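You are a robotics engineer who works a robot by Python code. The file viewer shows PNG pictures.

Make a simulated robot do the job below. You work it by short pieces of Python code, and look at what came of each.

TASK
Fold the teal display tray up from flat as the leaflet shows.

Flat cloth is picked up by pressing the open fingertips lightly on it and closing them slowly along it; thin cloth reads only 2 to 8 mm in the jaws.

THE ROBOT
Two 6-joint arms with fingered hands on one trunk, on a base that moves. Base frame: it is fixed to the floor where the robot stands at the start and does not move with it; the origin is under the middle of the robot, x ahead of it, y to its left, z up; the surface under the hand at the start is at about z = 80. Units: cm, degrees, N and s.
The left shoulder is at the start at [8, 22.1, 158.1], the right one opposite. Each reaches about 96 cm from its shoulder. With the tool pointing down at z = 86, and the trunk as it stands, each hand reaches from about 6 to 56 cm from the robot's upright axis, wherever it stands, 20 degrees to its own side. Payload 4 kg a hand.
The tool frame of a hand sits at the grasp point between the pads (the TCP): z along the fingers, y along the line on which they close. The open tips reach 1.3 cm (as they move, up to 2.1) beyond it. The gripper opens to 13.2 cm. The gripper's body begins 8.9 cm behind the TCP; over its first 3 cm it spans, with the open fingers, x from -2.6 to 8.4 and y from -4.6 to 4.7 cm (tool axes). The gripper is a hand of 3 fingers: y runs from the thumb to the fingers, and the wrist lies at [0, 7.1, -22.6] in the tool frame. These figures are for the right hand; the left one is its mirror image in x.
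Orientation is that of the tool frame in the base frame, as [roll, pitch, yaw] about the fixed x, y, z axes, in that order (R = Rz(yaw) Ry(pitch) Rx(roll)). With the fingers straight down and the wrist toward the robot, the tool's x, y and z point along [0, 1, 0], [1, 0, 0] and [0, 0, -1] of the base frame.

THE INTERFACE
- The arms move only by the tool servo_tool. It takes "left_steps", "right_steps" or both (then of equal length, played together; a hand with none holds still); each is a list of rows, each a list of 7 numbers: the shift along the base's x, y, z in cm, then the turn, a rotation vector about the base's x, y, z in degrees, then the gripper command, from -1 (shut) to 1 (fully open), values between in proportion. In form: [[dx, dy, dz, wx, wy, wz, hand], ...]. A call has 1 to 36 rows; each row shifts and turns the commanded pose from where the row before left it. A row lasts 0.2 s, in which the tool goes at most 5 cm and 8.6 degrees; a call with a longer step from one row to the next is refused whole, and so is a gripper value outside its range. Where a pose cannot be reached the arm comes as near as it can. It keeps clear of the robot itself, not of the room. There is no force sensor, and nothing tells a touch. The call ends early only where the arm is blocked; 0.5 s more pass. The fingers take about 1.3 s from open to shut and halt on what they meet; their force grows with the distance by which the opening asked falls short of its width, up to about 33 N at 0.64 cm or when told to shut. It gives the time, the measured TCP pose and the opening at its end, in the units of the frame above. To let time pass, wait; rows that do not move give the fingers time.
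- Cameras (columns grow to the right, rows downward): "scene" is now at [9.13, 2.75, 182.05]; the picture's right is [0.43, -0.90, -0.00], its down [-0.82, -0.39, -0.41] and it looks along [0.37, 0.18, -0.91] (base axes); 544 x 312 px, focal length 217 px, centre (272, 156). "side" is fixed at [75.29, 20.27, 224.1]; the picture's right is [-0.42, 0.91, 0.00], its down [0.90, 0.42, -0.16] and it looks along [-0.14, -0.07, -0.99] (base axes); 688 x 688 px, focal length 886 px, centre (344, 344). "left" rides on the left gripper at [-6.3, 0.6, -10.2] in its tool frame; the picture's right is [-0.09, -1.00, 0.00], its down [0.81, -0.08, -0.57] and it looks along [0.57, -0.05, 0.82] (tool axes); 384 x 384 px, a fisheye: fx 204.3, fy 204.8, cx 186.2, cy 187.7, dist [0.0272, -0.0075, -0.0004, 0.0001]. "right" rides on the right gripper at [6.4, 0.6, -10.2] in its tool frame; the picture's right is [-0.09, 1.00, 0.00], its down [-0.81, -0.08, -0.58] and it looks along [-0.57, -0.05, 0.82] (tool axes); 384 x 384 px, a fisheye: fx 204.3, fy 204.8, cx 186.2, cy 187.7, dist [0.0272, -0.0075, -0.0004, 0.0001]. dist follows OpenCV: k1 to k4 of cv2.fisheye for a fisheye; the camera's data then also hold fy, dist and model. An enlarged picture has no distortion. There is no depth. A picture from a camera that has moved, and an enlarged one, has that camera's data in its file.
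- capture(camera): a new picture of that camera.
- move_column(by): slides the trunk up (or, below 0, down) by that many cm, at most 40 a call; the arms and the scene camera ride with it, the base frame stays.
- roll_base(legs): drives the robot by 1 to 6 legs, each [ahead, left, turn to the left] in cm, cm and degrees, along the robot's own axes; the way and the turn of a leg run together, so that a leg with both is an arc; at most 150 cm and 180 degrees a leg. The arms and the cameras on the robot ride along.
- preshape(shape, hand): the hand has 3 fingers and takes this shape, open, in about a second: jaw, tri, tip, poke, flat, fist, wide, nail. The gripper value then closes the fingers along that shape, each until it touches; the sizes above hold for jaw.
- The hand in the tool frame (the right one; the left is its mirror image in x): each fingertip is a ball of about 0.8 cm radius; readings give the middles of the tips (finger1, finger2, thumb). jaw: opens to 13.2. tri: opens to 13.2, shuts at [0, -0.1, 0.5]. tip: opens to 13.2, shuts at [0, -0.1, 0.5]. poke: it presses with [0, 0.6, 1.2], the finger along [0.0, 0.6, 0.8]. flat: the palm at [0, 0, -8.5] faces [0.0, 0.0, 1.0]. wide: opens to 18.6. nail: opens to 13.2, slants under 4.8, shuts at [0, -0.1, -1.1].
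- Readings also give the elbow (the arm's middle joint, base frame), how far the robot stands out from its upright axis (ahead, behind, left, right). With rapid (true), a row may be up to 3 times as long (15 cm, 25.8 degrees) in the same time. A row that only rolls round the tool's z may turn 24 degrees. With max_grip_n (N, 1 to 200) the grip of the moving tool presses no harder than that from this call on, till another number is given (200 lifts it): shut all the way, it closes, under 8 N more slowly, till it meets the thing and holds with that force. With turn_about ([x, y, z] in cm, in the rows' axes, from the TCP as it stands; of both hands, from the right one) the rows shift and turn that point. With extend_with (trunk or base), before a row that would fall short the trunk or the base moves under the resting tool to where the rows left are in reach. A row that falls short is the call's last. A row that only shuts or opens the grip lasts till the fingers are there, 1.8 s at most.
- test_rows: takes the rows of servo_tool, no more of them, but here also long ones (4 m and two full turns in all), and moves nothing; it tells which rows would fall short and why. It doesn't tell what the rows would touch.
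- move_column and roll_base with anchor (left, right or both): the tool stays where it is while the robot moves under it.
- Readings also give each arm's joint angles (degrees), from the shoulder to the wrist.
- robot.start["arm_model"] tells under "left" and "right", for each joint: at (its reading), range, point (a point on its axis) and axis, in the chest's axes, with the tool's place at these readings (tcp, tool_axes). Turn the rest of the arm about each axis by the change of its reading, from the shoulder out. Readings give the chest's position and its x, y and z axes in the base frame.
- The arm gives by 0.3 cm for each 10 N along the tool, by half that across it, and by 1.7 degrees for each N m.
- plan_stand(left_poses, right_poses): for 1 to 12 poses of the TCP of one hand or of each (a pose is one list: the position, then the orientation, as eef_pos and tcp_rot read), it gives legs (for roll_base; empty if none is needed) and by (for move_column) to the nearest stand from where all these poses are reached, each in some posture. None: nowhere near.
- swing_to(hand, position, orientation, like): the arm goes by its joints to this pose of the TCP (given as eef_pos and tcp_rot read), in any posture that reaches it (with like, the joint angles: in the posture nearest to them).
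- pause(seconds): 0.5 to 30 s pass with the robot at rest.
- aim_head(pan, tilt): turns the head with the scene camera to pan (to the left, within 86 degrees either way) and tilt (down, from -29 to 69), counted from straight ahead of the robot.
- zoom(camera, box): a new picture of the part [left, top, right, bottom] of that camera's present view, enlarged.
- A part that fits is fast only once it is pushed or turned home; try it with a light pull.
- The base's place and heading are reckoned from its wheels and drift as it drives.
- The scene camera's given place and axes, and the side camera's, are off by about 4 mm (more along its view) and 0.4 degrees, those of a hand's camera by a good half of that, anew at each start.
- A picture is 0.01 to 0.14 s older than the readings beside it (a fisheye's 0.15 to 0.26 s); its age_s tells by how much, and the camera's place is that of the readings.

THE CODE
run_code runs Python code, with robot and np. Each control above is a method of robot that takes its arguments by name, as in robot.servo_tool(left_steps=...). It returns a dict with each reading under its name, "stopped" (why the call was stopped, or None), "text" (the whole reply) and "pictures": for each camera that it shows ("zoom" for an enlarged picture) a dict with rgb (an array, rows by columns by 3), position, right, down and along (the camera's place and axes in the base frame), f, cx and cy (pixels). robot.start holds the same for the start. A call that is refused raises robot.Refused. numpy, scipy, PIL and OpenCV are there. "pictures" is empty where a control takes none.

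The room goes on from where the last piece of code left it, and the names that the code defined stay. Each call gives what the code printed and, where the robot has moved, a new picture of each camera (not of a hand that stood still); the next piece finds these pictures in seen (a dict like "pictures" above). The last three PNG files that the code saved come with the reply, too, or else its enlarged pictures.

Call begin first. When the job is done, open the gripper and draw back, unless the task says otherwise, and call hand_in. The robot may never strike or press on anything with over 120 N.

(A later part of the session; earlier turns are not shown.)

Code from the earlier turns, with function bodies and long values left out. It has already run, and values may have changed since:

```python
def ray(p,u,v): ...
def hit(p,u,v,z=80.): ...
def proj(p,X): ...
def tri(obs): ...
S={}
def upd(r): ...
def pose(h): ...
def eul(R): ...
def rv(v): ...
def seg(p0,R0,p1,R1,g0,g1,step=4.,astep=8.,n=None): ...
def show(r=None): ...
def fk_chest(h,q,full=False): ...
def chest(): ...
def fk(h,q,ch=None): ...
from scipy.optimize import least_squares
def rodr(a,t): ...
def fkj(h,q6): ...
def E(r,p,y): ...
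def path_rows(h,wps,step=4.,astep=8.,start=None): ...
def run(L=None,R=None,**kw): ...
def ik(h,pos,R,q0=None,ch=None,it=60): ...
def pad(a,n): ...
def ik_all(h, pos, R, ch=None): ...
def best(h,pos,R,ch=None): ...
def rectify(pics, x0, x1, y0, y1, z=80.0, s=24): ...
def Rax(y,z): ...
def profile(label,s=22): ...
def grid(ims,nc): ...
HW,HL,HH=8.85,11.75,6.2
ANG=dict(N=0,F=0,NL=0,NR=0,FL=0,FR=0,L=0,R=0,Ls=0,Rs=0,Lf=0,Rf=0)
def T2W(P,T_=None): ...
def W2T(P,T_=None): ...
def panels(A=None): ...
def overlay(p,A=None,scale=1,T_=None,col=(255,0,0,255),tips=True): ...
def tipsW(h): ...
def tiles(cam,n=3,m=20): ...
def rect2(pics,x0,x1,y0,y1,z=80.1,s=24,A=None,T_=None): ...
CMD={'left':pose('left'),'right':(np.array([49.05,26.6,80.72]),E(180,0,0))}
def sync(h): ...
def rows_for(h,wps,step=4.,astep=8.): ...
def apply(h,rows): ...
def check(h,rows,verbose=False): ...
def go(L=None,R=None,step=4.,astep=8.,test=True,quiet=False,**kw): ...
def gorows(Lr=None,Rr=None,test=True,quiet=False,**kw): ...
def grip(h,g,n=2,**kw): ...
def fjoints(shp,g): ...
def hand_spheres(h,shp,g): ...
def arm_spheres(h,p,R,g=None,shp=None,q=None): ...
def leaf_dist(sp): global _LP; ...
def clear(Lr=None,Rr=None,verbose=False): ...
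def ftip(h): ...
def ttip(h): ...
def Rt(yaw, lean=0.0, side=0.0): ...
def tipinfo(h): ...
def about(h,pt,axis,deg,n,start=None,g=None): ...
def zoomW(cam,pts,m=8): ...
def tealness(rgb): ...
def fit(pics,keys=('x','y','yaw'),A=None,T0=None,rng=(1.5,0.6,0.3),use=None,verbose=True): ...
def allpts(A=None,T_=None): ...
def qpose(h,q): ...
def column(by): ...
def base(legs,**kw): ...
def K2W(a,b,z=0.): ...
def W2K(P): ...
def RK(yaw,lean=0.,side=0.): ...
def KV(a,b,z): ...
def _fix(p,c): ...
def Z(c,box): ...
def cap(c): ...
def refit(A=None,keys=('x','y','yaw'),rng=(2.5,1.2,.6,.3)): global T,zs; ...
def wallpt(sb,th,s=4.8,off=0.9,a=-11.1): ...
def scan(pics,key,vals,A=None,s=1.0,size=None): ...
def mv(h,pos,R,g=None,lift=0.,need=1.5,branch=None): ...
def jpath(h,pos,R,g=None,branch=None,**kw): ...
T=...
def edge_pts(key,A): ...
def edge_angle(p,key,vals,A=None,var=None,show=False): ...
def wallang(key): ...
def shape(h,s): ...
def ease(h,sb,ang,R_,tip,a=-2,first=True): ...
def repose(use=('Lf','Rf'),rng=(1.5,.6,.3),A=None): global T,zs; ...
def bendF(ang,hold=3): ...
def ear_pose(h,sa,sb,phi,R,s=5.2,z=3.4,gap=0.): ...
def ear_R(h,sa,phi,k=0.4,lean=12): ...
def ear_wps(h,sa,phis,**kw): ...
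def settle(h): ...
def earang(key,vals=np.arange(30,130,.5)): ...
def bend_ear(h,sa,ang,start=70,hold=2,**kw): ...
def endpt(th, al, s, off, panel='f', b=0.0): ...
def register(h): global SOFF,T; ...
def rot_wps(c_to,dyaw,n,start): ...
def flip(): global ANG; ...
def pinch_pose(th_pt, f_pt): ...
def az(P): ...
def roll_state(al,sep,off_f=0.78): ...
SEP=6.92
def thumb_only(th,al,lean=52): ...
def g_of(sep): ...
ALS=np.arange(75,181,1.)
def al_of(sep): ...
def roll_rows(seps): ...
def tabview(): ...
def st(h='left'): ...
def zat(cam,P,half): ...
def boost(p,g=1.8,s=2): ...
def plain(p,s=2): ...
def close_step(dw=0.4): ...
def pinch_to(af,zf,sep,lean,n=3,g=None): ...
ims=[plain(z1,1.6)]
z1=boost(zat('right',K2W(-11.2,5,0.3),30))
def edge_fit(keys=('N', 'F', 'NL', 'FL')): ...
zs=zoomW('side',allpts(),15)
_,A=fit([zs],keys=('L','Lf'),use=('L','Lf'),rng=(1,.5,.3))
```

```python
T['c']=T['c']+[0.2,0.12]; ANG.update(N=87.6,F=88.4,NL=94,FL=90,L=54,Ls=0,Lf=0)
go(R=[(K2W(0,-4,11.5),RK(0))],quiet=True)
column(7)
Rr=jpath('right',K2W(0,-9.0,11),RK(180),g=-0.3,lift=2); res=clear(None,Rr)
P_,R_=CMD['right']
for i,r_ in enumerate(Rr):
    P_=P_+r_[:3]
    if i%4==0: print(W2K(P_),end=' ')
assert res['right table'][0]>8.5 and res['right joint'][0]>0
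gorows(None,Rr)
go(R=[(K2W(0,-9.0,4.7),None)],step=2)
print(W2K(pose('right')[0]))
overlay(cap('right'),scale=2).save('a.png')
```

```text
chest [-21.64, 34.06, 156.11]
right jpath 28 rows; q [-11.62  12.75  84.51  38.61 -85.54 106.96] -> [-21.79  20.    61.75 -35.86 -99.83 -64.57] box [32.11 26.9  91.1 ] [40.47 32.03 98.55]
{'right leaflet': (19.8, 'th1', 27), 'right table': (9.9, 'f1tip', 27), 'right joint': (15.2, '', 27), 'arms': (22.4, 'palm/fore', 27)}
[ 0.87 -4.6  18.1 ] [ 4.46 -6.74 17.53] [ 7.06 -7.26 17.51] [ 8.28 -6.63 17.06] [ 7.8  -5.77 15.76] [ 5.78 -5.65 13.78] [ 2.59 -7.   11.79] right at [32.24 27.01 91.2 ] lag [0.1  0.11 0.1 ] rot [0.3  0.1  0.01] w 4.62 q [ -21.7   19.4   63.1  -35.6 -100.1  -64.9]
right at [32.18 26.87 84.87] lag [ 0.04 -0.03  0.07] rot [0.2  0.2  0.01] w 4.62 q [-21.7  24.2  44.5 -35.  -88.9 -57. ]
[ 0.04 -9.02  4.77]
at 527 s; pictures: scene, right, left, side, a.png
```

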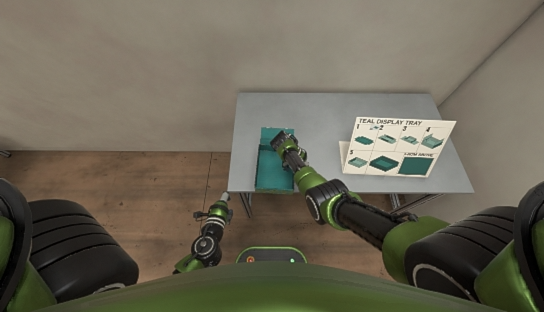

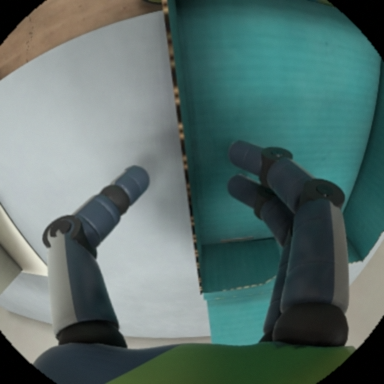

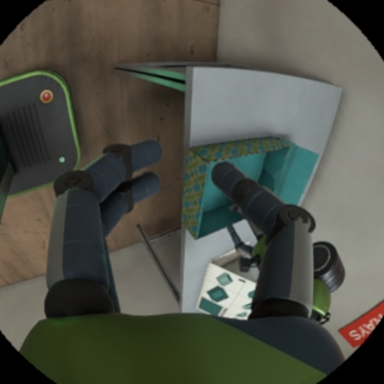

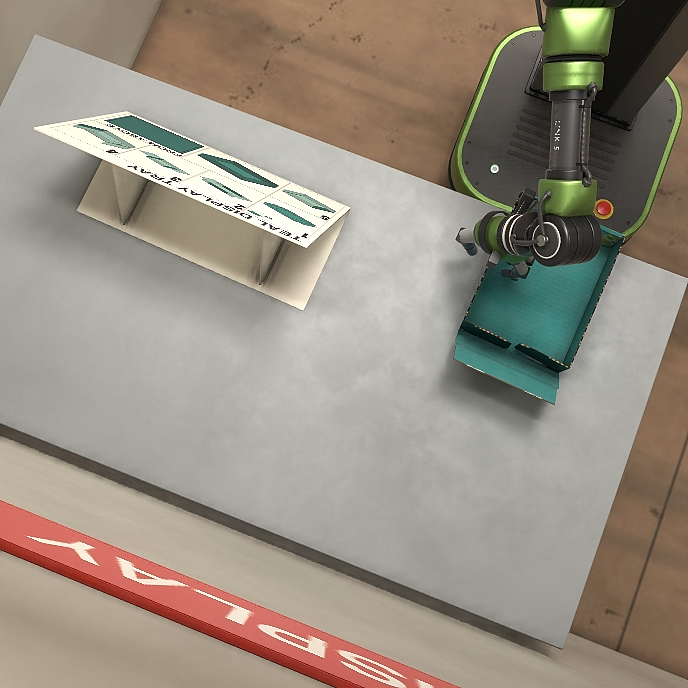

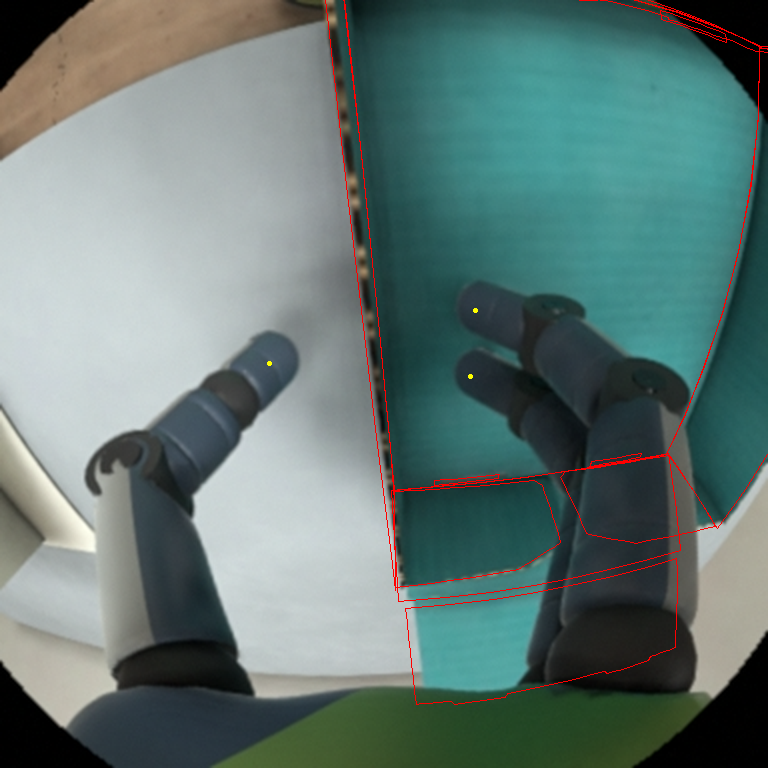

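```python
go(R=[(CMD['right'][0]+KV(0,0.1,-0.1),None)],quiet=True)
grip('right',-1,n=2,max_grip_n=12); print(S['right_width'],S['right_fingertips'])
start=(CMD['right'][0]+[0,0,0.25],CMD['right'][1]); DY=-90-180-T['yaw']
W=rot_wps([32.3,36.7],DY,38,start)
Rr=rows_for('right',[start]+W); res=clear(None,Rr); assert res['right joint'][0]>1.5 and res['arms'][0]>3
gorows(None,Rr)
go(R=[(CMD['right'][0]+[0,0,-0.25],None)],quiet=True)
grip('right',-0.3,n=3)
go(R=[(CMD['right'][0]+[0,0,6],None)],step=2,quiet=True)
flip(); T['c']=np.array([32.3,36.3]); T['yaw']=-90.
go(R=[(K2W(2,-16,15),RK(0,8))],quiet=True)
zs=zoomW('side',allpts(),15); overlay(zs,scale=1.5).save('a.png')
```

```text
0.03 [[1.23, 0.64, 0.43], [-1.18, 0.6, 0.63], [0.01, -0.84, 0.4]]
{'right leaflet': (20.4, 'th1', 0), 'right table': (3.9, 'f1tip', 0), 'right joint': (5.8, '', 13), 'arms': (13.7, 'thtip/palm', 27)}
right at [32.37 45.63 84.99] lag [0.07 0.03 0.04] rot [-0.4 -0.1 -0. ] w 0.03 q [-26.5  30.9  33.5  44.8 -51.3  95.4]
at 545 s; pictures: scene, right, side, a.png
```

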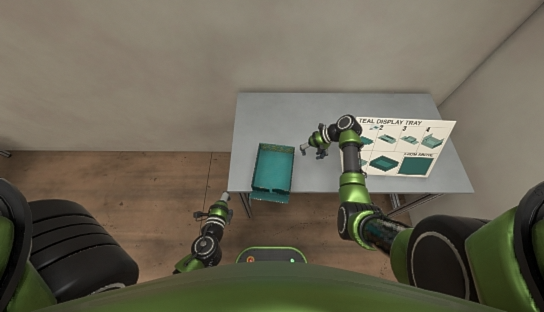

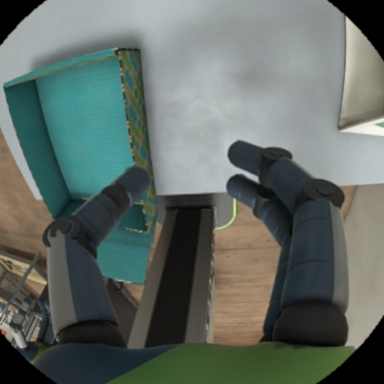

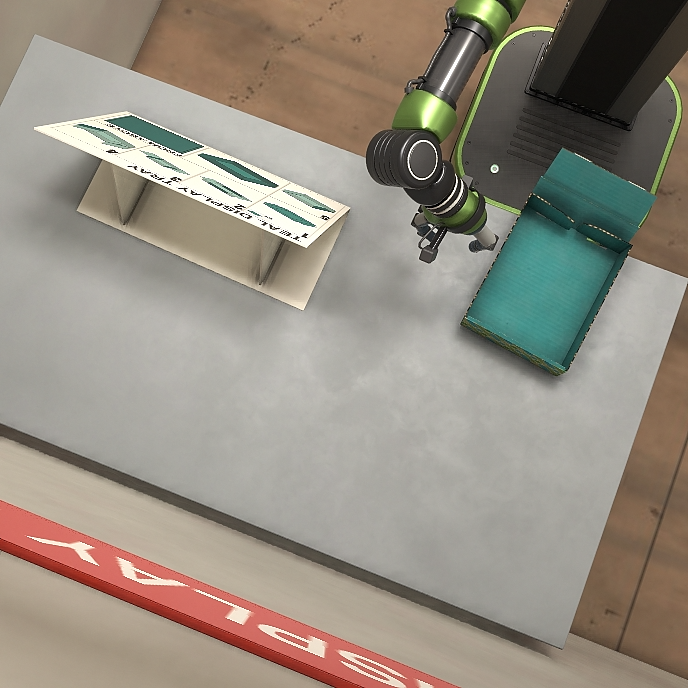

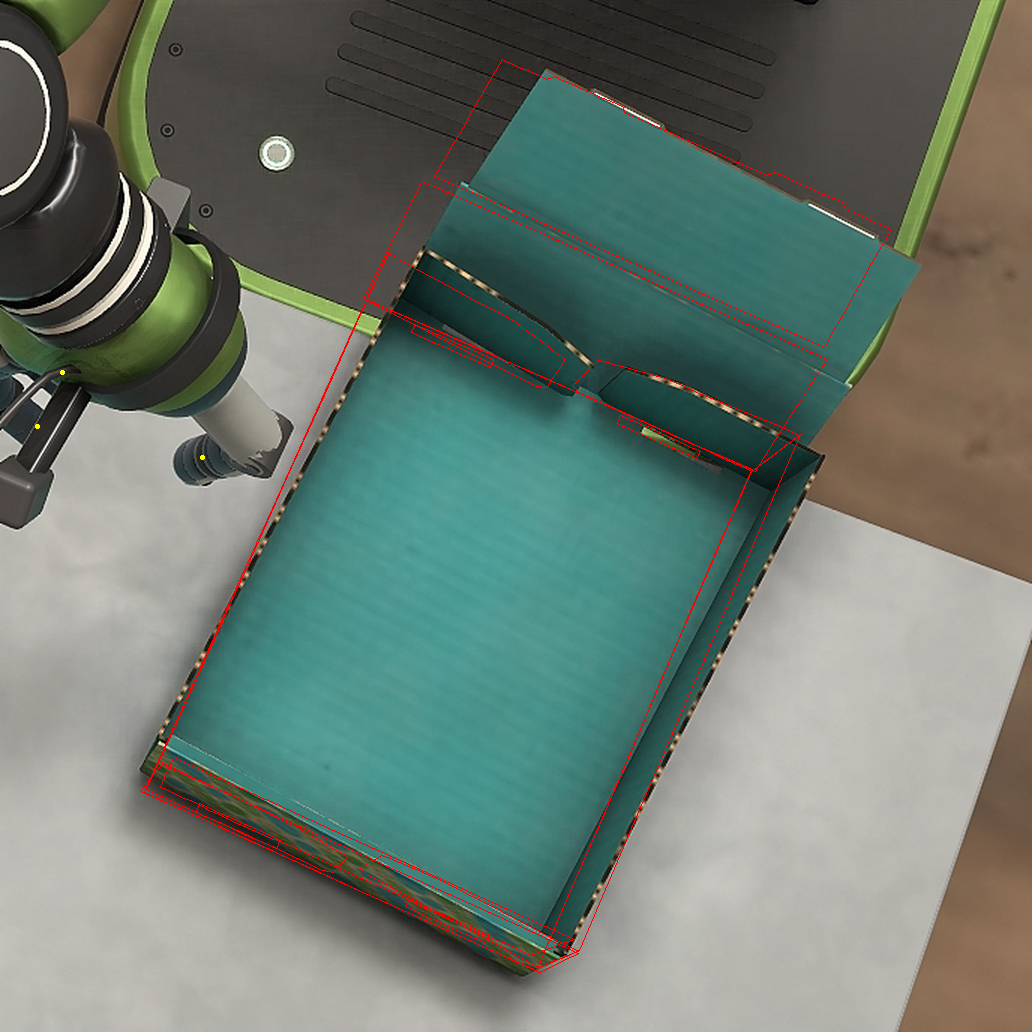

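```python
from scipy.optimize import minimize
def corner_fit(p,obs,s=1.5):
    global T
    def res(v):
        T_=dict(T); T_['c']=v[:2]; T_['yaw']=v[2]; P=panels()
        return np.concatenate([proj(p,T2W(P[k][i],T_))[0]-np.array(uv)/s for (k,i),uv in obs])
    o=least_squares(res,np.r_[T['c'],T['yaw']]); T=dict(T); T['c']=o.x[:2]; T['yaw']=o.x[2]; print(T,o.fun.round(1))
corner_fit(zs,[(('N',3),(823,455)),(('F',3),(423,249)),(('F',2),(160,742)),(('N',2),(568,955))])
for k in('N','F'): ANG[k]=wallang(k)
for k in('NR','FR'): ANG[k],_=earang(k)
z1=zoomW('side',[K2W(-14,10,6),K2W(-8,0,0),K2W(-8,10,0)],4); z2=zoomW('side',[K2W(-14,-10,6),K2W(-8,0,0),K2W(-8,-10,0)],4)
grid([overlay(z1),overlay(z2),overlay(zs),overlay(cap('right'),scale=688/384)],2).save('a.png')
```

```text
{'c': array([32.14, 36.72]), 'yaw': np.float64(-93.59889374519896), 'z': 80.1} [-0.   0.1 -0.6  0.1  0.5 -0.9  0.2  0.7]
N 88.8 0.33
F 87.1 0.35
NR 89.3 0.41
FR 93.0 0.3
at 545 s; pictures: a.png
```

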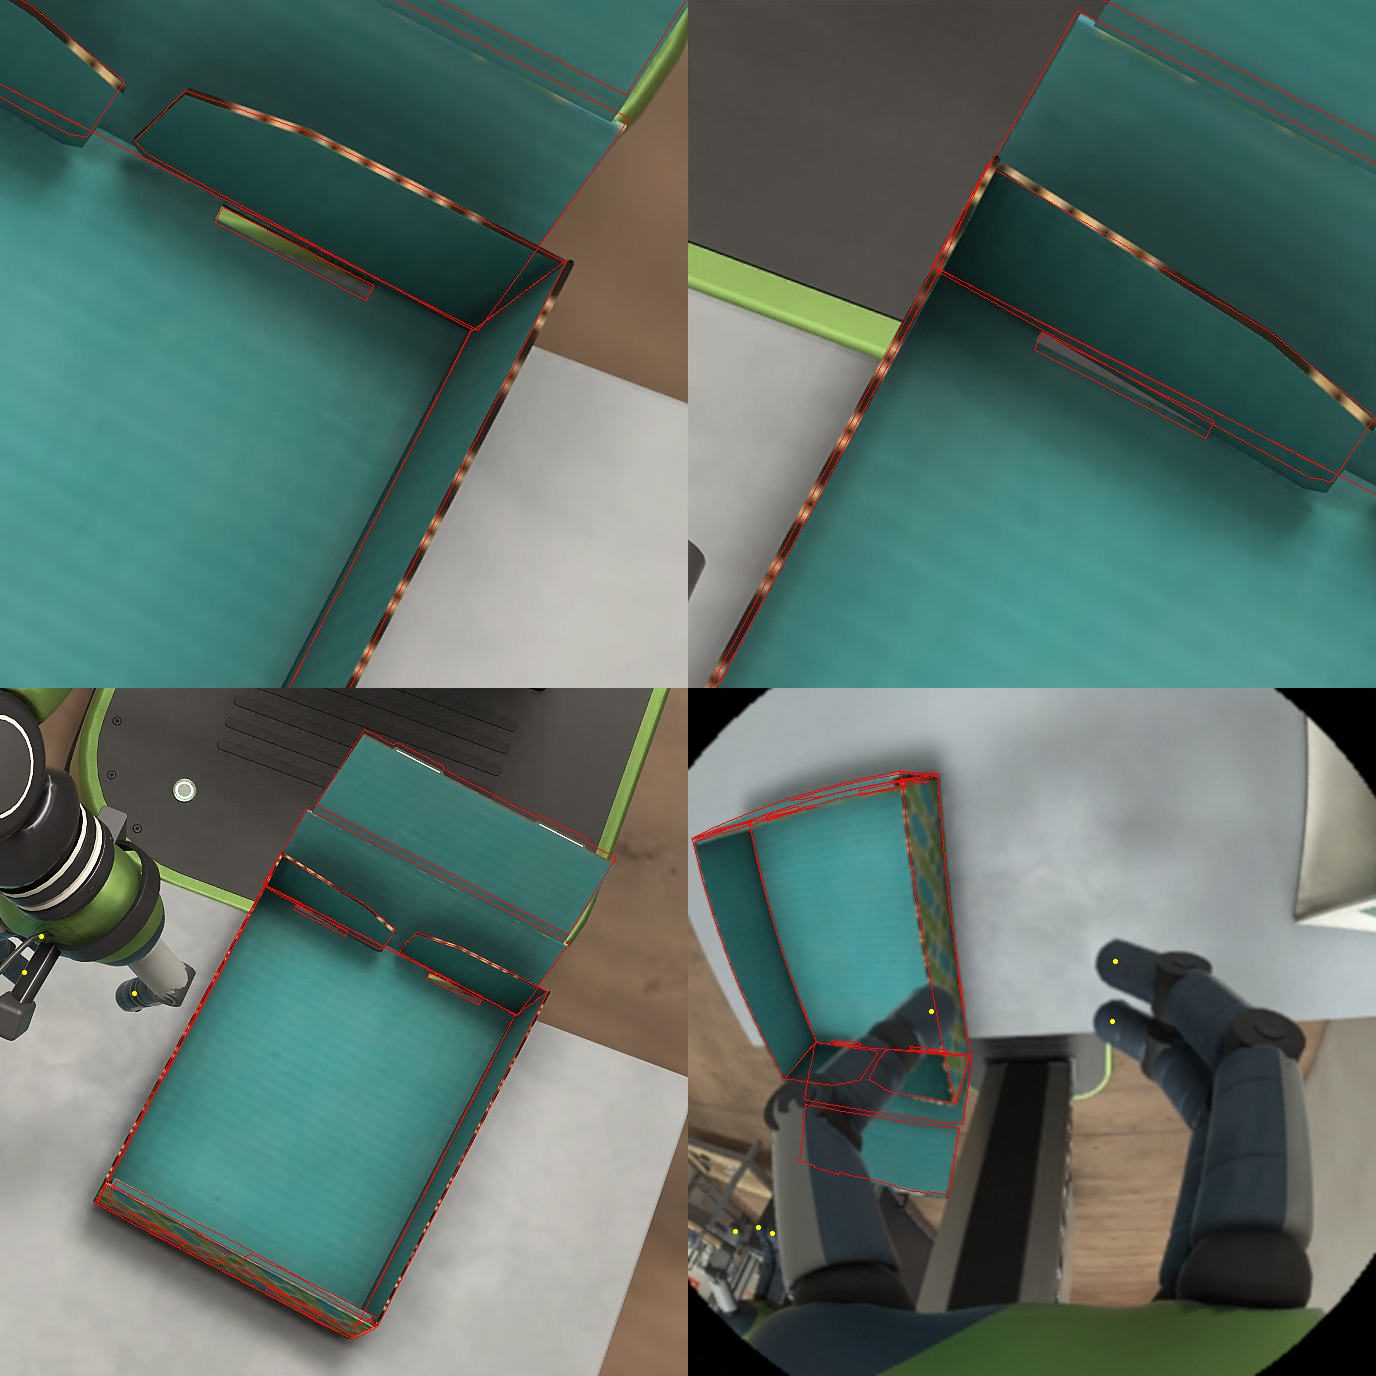

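```python
ANG.update(R=56,Rs=0,Rf=0)
go(R=[(K2W(2,-0.1,17),RK(0))],quiet=True)
column(-7)
go(R=[(K2W(4.5,-0.1,9),RK(0),0.88,4),(K2W(4.5,-0.1,2.5),None)],quiet=True,max_grip_n=200)
go(R=[(K2W(4.5,-0.1,0.5),None,None,4)])
def roll_state(al,sep,off_f=0.8):
    sf=np.interp(al,[0,120,140,155,165,180],[4.6,4.6,4.9,5.0,4.55,4.1]); t=az(endpt(90,al,sf,.9)); af=-HL-off_f
    zf=np.interp(al,[0,90,120,135,150,160,180],[4.4,4.4,4.2,3.7,2.9,2.6,2.45])
    want=np.hypot(t[0]-af,t[1]-zf)
    if sep is None: return want
    dz=np.sqrt(max(sep**2-(t[0]-af)**2,0))*np.sign(t[1]-zf)
    if abs(t[1]-zf)<1.5:
        u=(t-[af,zf])/want; return pinch_pose(np.array([af,zf])+u*sep,[af,zf])
    return pinch_pose(t,[af,t[1]-dz])
SEPS=np.array([roll_state(a_,None) for a_ in ALS]); print(np.all(np.diff(SEPS)<0))
grip('left',g_of(SEP),n=3); print(S['left_fingertips'])
p0,R0=thumb_only(42,0,46)
Lr=rows_for('left',[(p0+KV(-4,8,5),RK(-90,40)),(p0+KV(-3,0,0),R0),(p0,R0)],step=3); res=clear(Lr)
gorows(Lr); print(W2K(tipsW('left')))
grid([overlay(cap('left'),scale=2),overlay(cap('right'),scale=2)],2).save('a.png')
```

```text
chest [-21.7, 34.13, 149.18]
right at [36.8  36.43 81.25] lag [0.17 0.09 0.65] rot [-0.01 -0.2  -0.4 ] w 12.35 q [-15.1  25.8  47.8  41.7 -62.7  96.9]
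True
[[-1.19, 3.39, 0.51], [1.24, 3.53, 0.44], [0.05, -3.49, 0.41]]
{'left leaflet': (41.7, 'thtip', 7), 'left table': (1.3, 'f12', 6), 'left joint': (14.4, '', 6), 'arms': (20.5, 'th1/fore', 7)}
left at [ 8.89 38.69 84.57] lag [ 0.19 -0.01 -0.24] rot [ 0.11  0.09 -0.1 ] w 5.3 q [-82.8 -24.8  89.  -92.8 -74.8 -64.4]
[[-25.32   1.7    1.68]
 [-25.47  -0.73   1.63]
 [-20.6    0.44   6.69]]
at 555 s; pictures: scene, right, left, side, a.png
```

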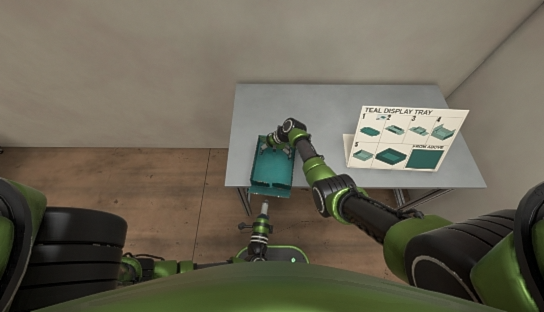

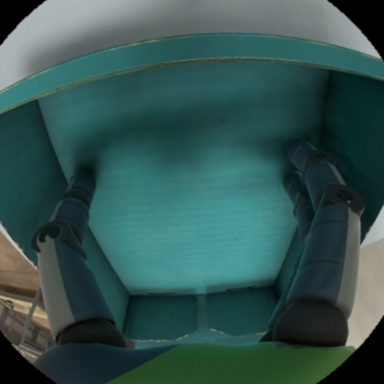

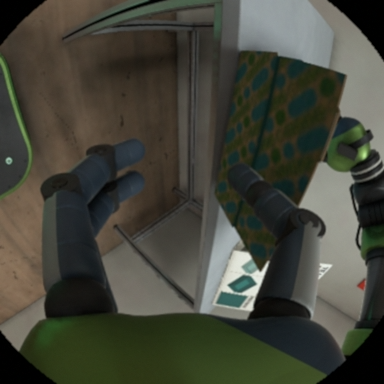

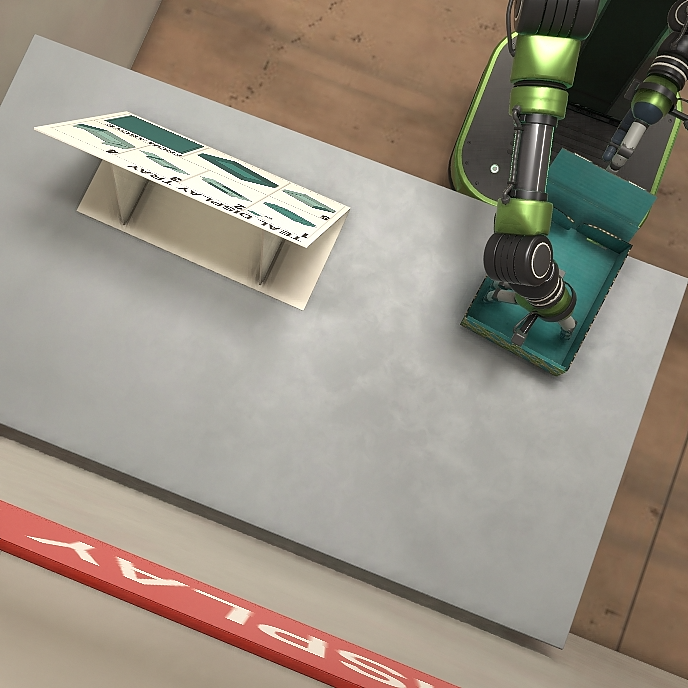

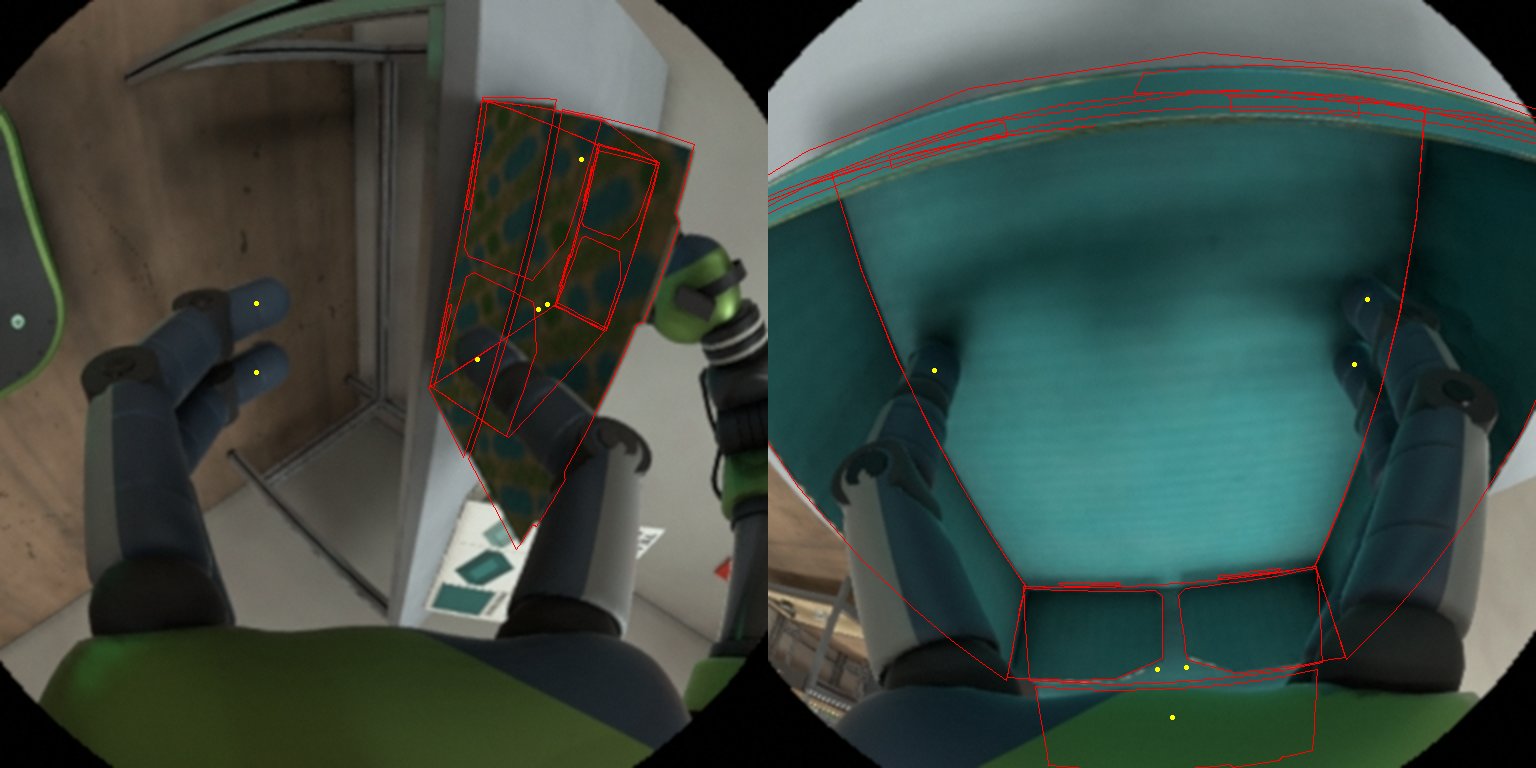

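```python
import inspect
print(ANG, T, SEP)
print(pose('left'), pose('right'))
p=cap('side'); 
```

```text
{'N': 88.75540717291992, 'F': 87.11515889172904, 'NL': 93.8121048154386, 'NR': 89.30193569885608, 'FL': 89.28775701460685, 'FR': 92.96447682288988, 'L': 90, 'R': 56, 'Ls': 90, 'Rs': 0, 'Lf': 90, 'Rf': 0} {'c': array([32.14, 36.72]), 'yaw': np.float64(-93.59889374519896), 'z': 80.1} 6.92
(array([ 8.89, 38.69, 84.57]), array([[-0.06, -0.69,  0.72],
       [-1.  ,  0.05, -0.05],
       [-0.  , -0.72, -0.7 ]])) (array([36.9 , 36.45, 81.35]), array([[ 1.  , -0.07,  0.  ],
       [-0.07, -1.  , -0.  ],
       [ 0.  ,  0.  , -1.  ]]))
at 555 s; pictures: none, as the robot has not moved
```

```python
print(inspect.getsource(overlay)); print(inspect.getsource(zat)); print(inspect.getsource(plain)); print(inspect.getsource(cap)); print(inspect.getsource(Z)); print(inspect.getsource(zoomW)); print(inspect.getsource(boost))
p=zat('side',K2W(-3,0,2),170)
overlay(p,ANG,2).save('a.png')
```

```text
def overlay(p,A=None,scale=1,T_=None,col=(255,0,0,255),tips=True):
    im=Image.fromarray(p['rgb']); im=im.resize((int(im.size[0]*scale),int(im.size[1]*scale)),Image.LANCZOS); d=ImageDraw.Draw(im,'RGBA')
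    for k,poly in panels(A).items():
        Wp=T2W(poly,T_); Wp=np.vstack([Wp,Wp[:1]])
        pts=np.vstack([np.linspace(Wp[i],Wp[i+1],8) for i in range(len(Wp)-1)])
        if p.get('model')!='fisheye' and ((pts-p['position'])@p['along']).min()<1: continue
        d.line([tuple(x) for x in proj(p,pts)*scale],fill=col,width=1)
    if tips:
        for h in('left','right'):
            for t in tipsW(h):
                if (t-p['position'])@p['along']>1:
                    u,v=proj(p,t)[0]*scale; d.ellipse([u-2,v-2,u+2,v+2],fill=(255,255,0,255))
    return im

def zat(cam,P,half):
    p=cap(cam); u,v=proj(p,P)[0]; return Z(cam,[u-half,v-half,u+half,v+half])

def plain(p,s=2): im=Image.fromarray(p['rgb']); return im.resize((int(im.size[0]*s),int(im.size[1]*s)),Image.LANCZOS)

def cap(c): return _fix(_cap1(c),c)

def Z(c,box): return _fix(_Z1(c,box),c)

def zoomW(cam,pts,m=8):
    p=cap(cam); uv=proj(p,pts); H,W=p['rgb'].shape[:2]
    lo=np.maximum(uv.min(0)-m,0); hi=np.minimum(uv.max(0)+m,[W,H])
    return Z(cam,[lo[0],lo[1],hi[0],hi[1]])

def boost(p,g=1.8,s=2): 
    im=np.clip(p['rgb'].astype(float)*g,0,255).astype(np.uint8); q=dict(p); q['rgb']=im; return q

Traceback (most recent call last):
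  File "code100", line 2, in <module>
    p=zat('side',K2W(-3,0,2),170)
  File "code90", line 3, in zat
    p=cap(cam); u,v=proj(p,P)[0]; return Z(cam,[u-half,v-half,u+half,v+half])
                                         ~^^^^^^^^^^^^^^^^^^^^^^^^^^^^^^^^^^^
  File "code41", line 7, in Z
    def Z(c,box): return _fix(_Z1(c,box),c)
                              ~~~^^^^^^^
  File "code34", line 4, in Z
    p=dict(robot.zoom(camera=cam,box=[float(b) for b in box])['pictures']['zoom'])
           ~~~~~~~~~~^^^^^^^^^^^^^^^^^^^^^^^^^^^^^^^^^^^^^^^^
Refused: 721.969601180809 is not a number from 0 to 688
at 555 s; pictures: none, as the robot has not moved
```

```python
def zat(cam,P,half):
    p=cap(cam); u,v=proj(p,P)[0]; H,W=p['rgb'].shape[:2]
    u=np.clip(u,half,W-half); v=np.clip(v,half,H-half)
    return Z(cam,[u-half,v-half,u+half,v+half])
p=zat('side',K2W(-3,0,2),130)
overlay(p,ANG,1.4).save('a.png')
overlay(cap('left'),ANG,2.2).save('b.png')
overlay(cap('right'),ANG,2.2).save('c.png')
```

```text
at 555 s; pictures: a.png, b.png, c.png
```

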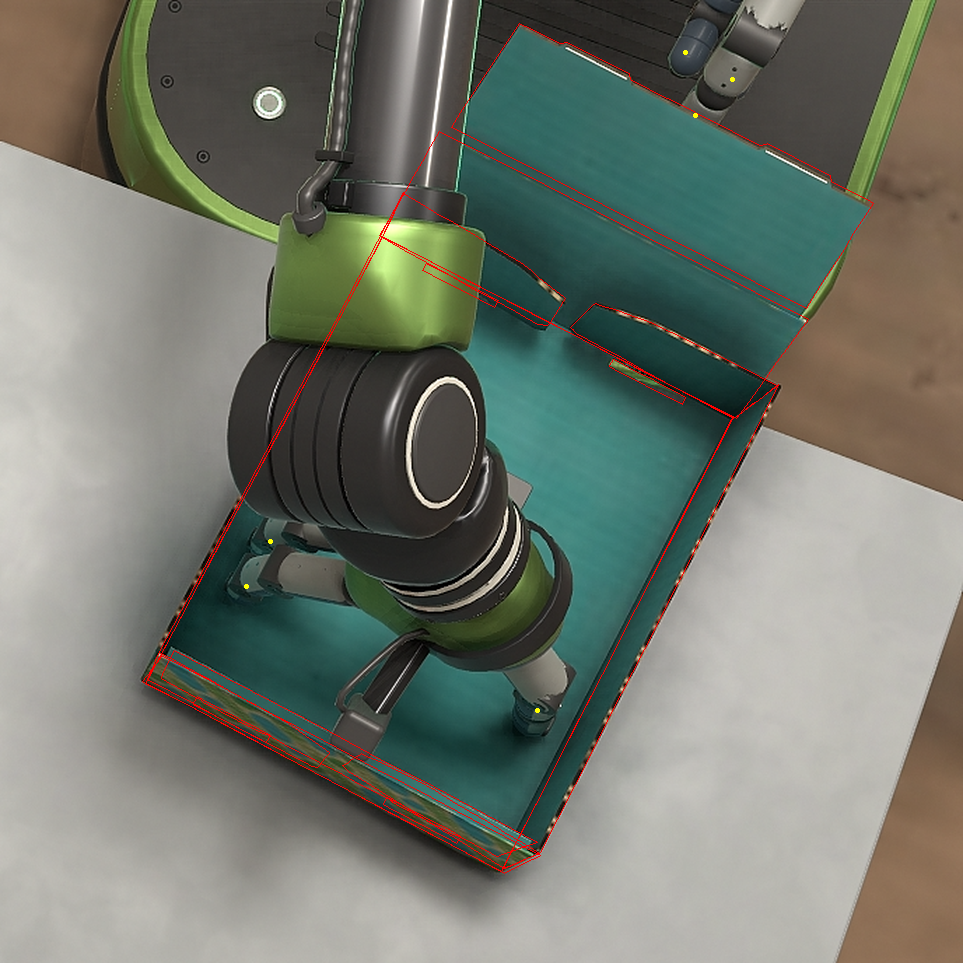

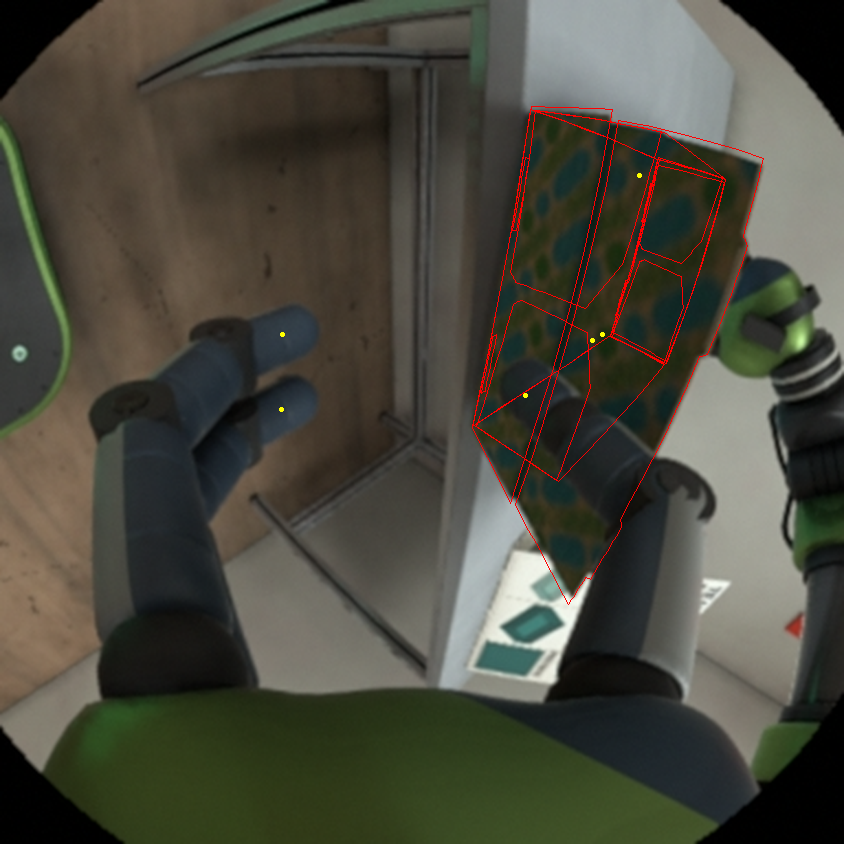

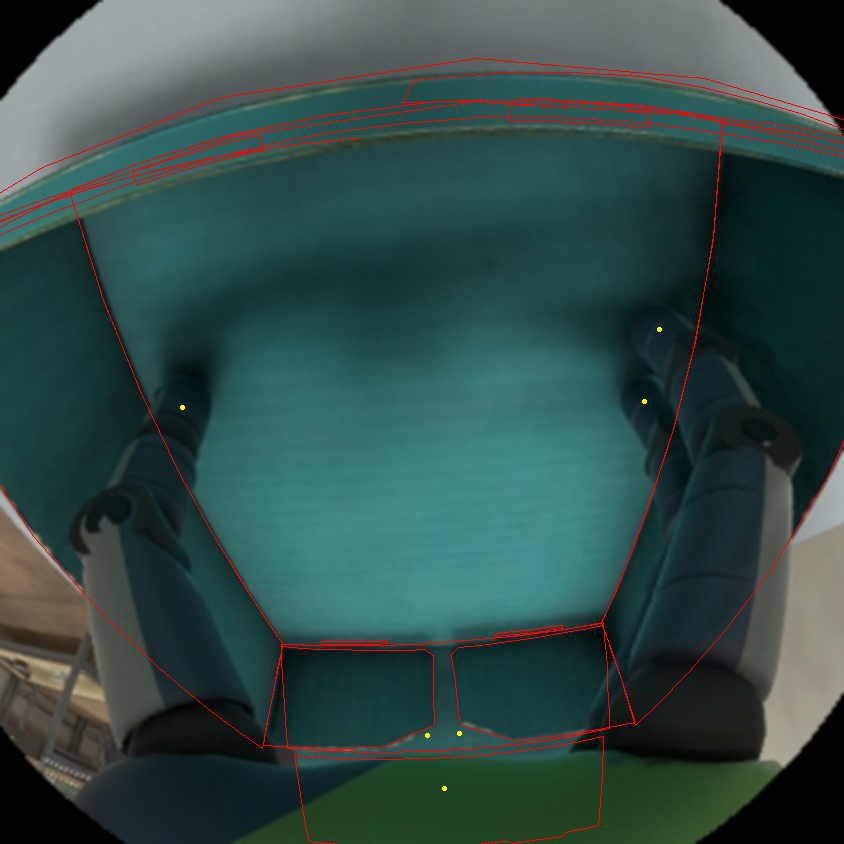

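```python
wp=[thumb_only(t,0,min(52,t-2)) for t in np.arange(48,91,6)]+[thumb_only(90,a) for a in np.arange(8,56,8)]+[roll_state(a,SEP)[:2] for a in(60,66,72,78)]
Lr=rows_for('left',wp,step=2.5); print(len(Lr)); res=clear(Lr)
```

```text
18
{'left leaflet': (36.0, 'thtip', 17), 'left table': (2.2, 'f12', 0), 'left joint': (27.3, '', 0), 'arms': (8.2, 'th2/palm', 17)}
at 555 s; pictures: none, as the robot has not moved
```

```python
gorows(Lr); st(); st('right')
ANG.update(R=90,Rs=39,Rf=39)
p=zat('side',K2W(-6,0,2),110)
overlay(p,ANG,1.4).save('a.png')
overlay(cap('left'),ANG,2.2).save('b.png')
overlay(cap('right'),ANG,2.2).save('c.png')
```

```text
left at [21.81 37.8  86.56] lag [-0.24 -0.06 -0.18] rot [ 0.11  0.16 -0.1 ] w 5.33 q [-48.4 -16.9  92.3 -89.7 -39.9 -80.9]
lag [-0.24 -0.06 -0.18] w 5.33 asked 5.32 tipsK [-12.71   1.59   3.91 -12.86  -0.8    3.91  -7.39   0.37   8.32] local [-1.16  3.42  0.54  1.24  3.53  0.44  0.05 -3.49  0.41]
lag [0.35 0.06 0.7 ] w 12.39 asked 12.41 tipsK [ 6.02 -7.09  0.7   3.58 -7.04  0.73  4.94  6.85  0.7 ] local [ 1.23  7.06  0.53 -1.21  7.03  0.49  0.03 -6.87  0.48]
at 559 s; pictures: scene, left, side, a.png, b.png, c.png
```

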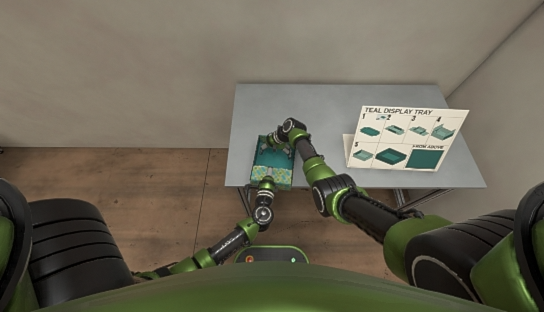

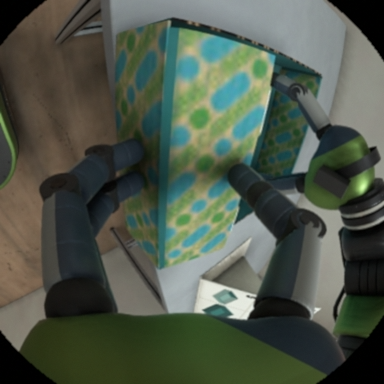

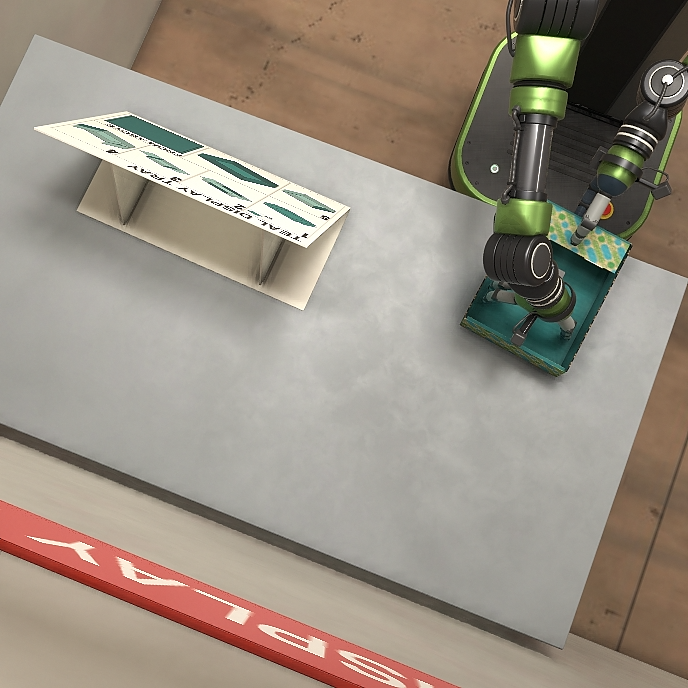

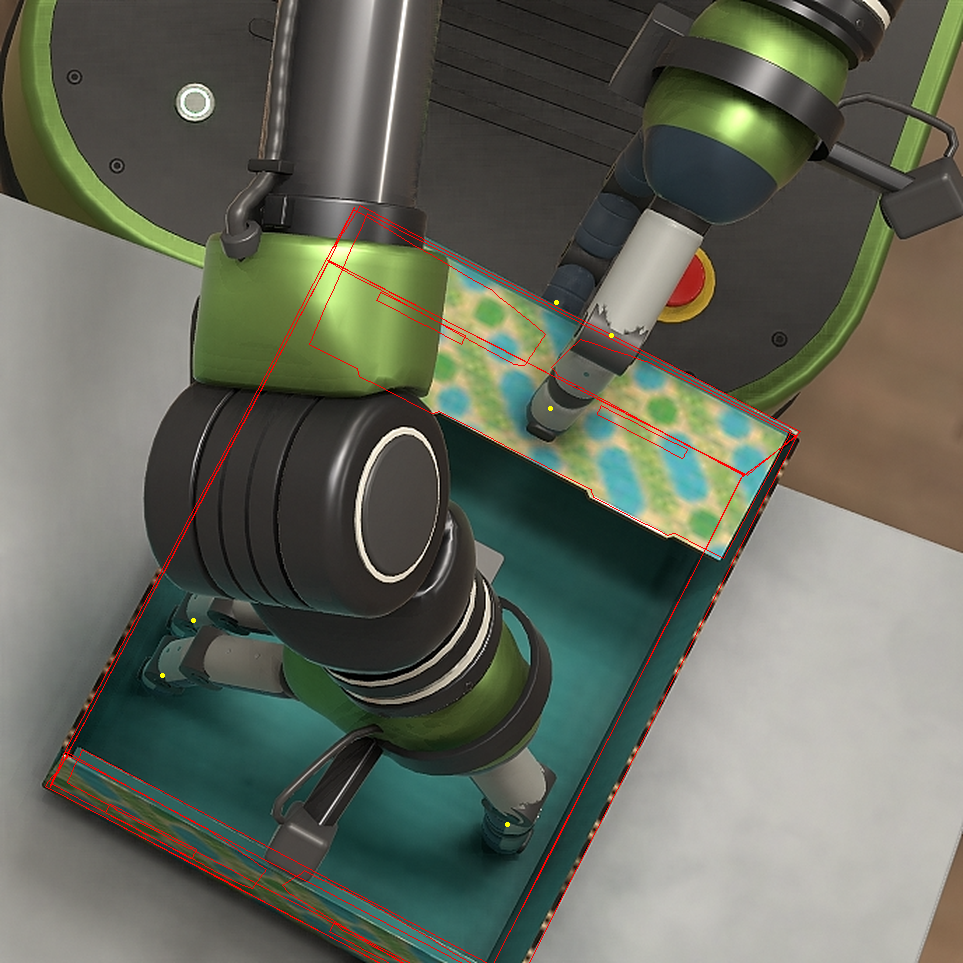

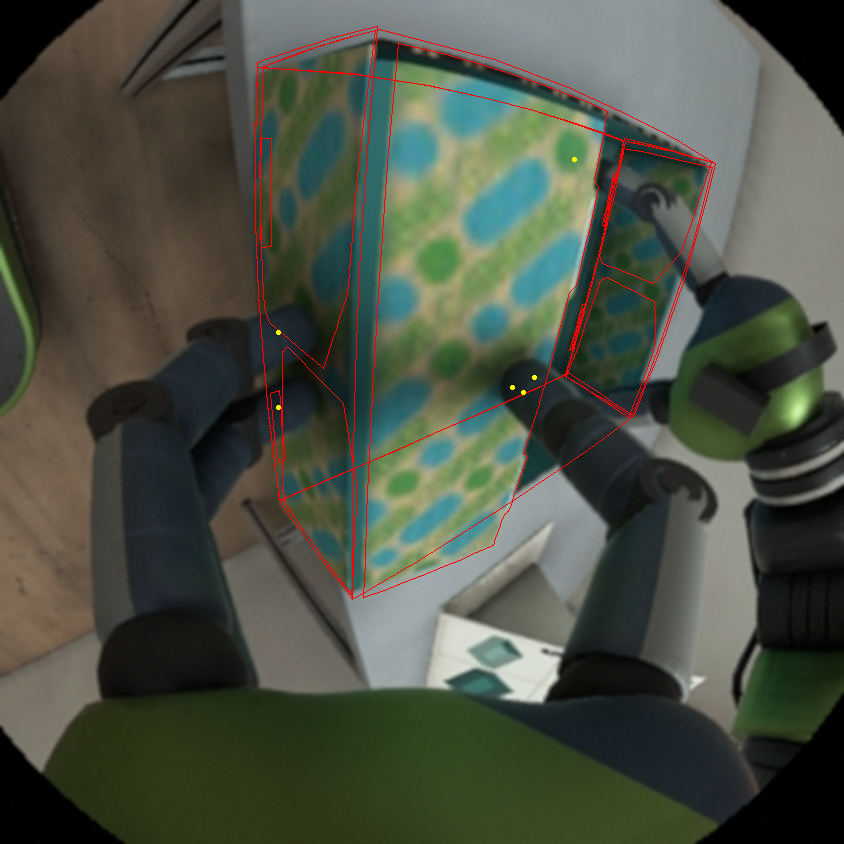

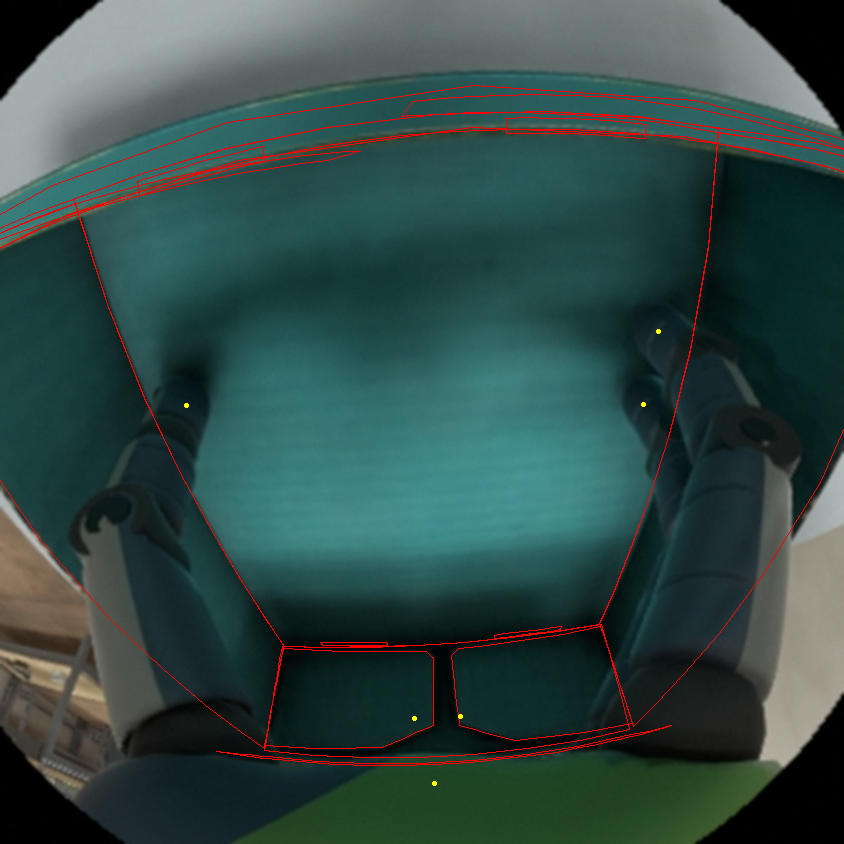

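```python
Lr=roll_rows([6.55,6.18,5.81,5.44,5.07,4.7]); print(len(Lr)); res=clear(Lr)
assert res['arms'][0]>0.8
gorows(Lr); st(); st('right')
al=al_of(4.7); print(al)
ANG.update(R=90,Rs=al/2,Rf=al/2)
p=zat('side',K2W(-6,0,2),110)
overlay(p,ANG,1.4).save('a.png')
overlay(cap('left'),ANG,2.2).save('b.png')
tabview().save('c.png')
```

```text
17
{'left leaflet': (34.9, 'palm', 16), 'left table': (2.3, 'thtip', 16), 'left joint': (24.0, '', 16), 'arms': (4.4, 'wrist/fore', 16)}
left at [21.88 37.83 83.54] lag [-0.1  -0.03  0.08] rot [-0.27  0.41 -0.2 ] w 2.71 q [ -33.8   -1.8   89.7  -18.   -55.9 -148. ]
lag [-0.1  -0.03  0.08] w 2.71 asked 3.1 tipsK [-12.46   1.7    3.12 -12.47  -0.81   3.23  -8.84   0.35   3.23] local [-1.23  2.13  0.46  1.28  2.14  0.36  0.1  -1.48  0.11]
lag [ 0.49 -0.    0.77] w 12.4 asked 12.41 tipsK [ 6.15 -7.14  0.76  3.71 -7.09  0.78  5.1   6.8   0.78] local [ 1.23  7.06  0.53 -1.21  7.03  0.49  0.03 -6.87  0.48]
146.8158196238287
at 563 s; pictures: scene, left, side, a.png, b.png, c.png
```

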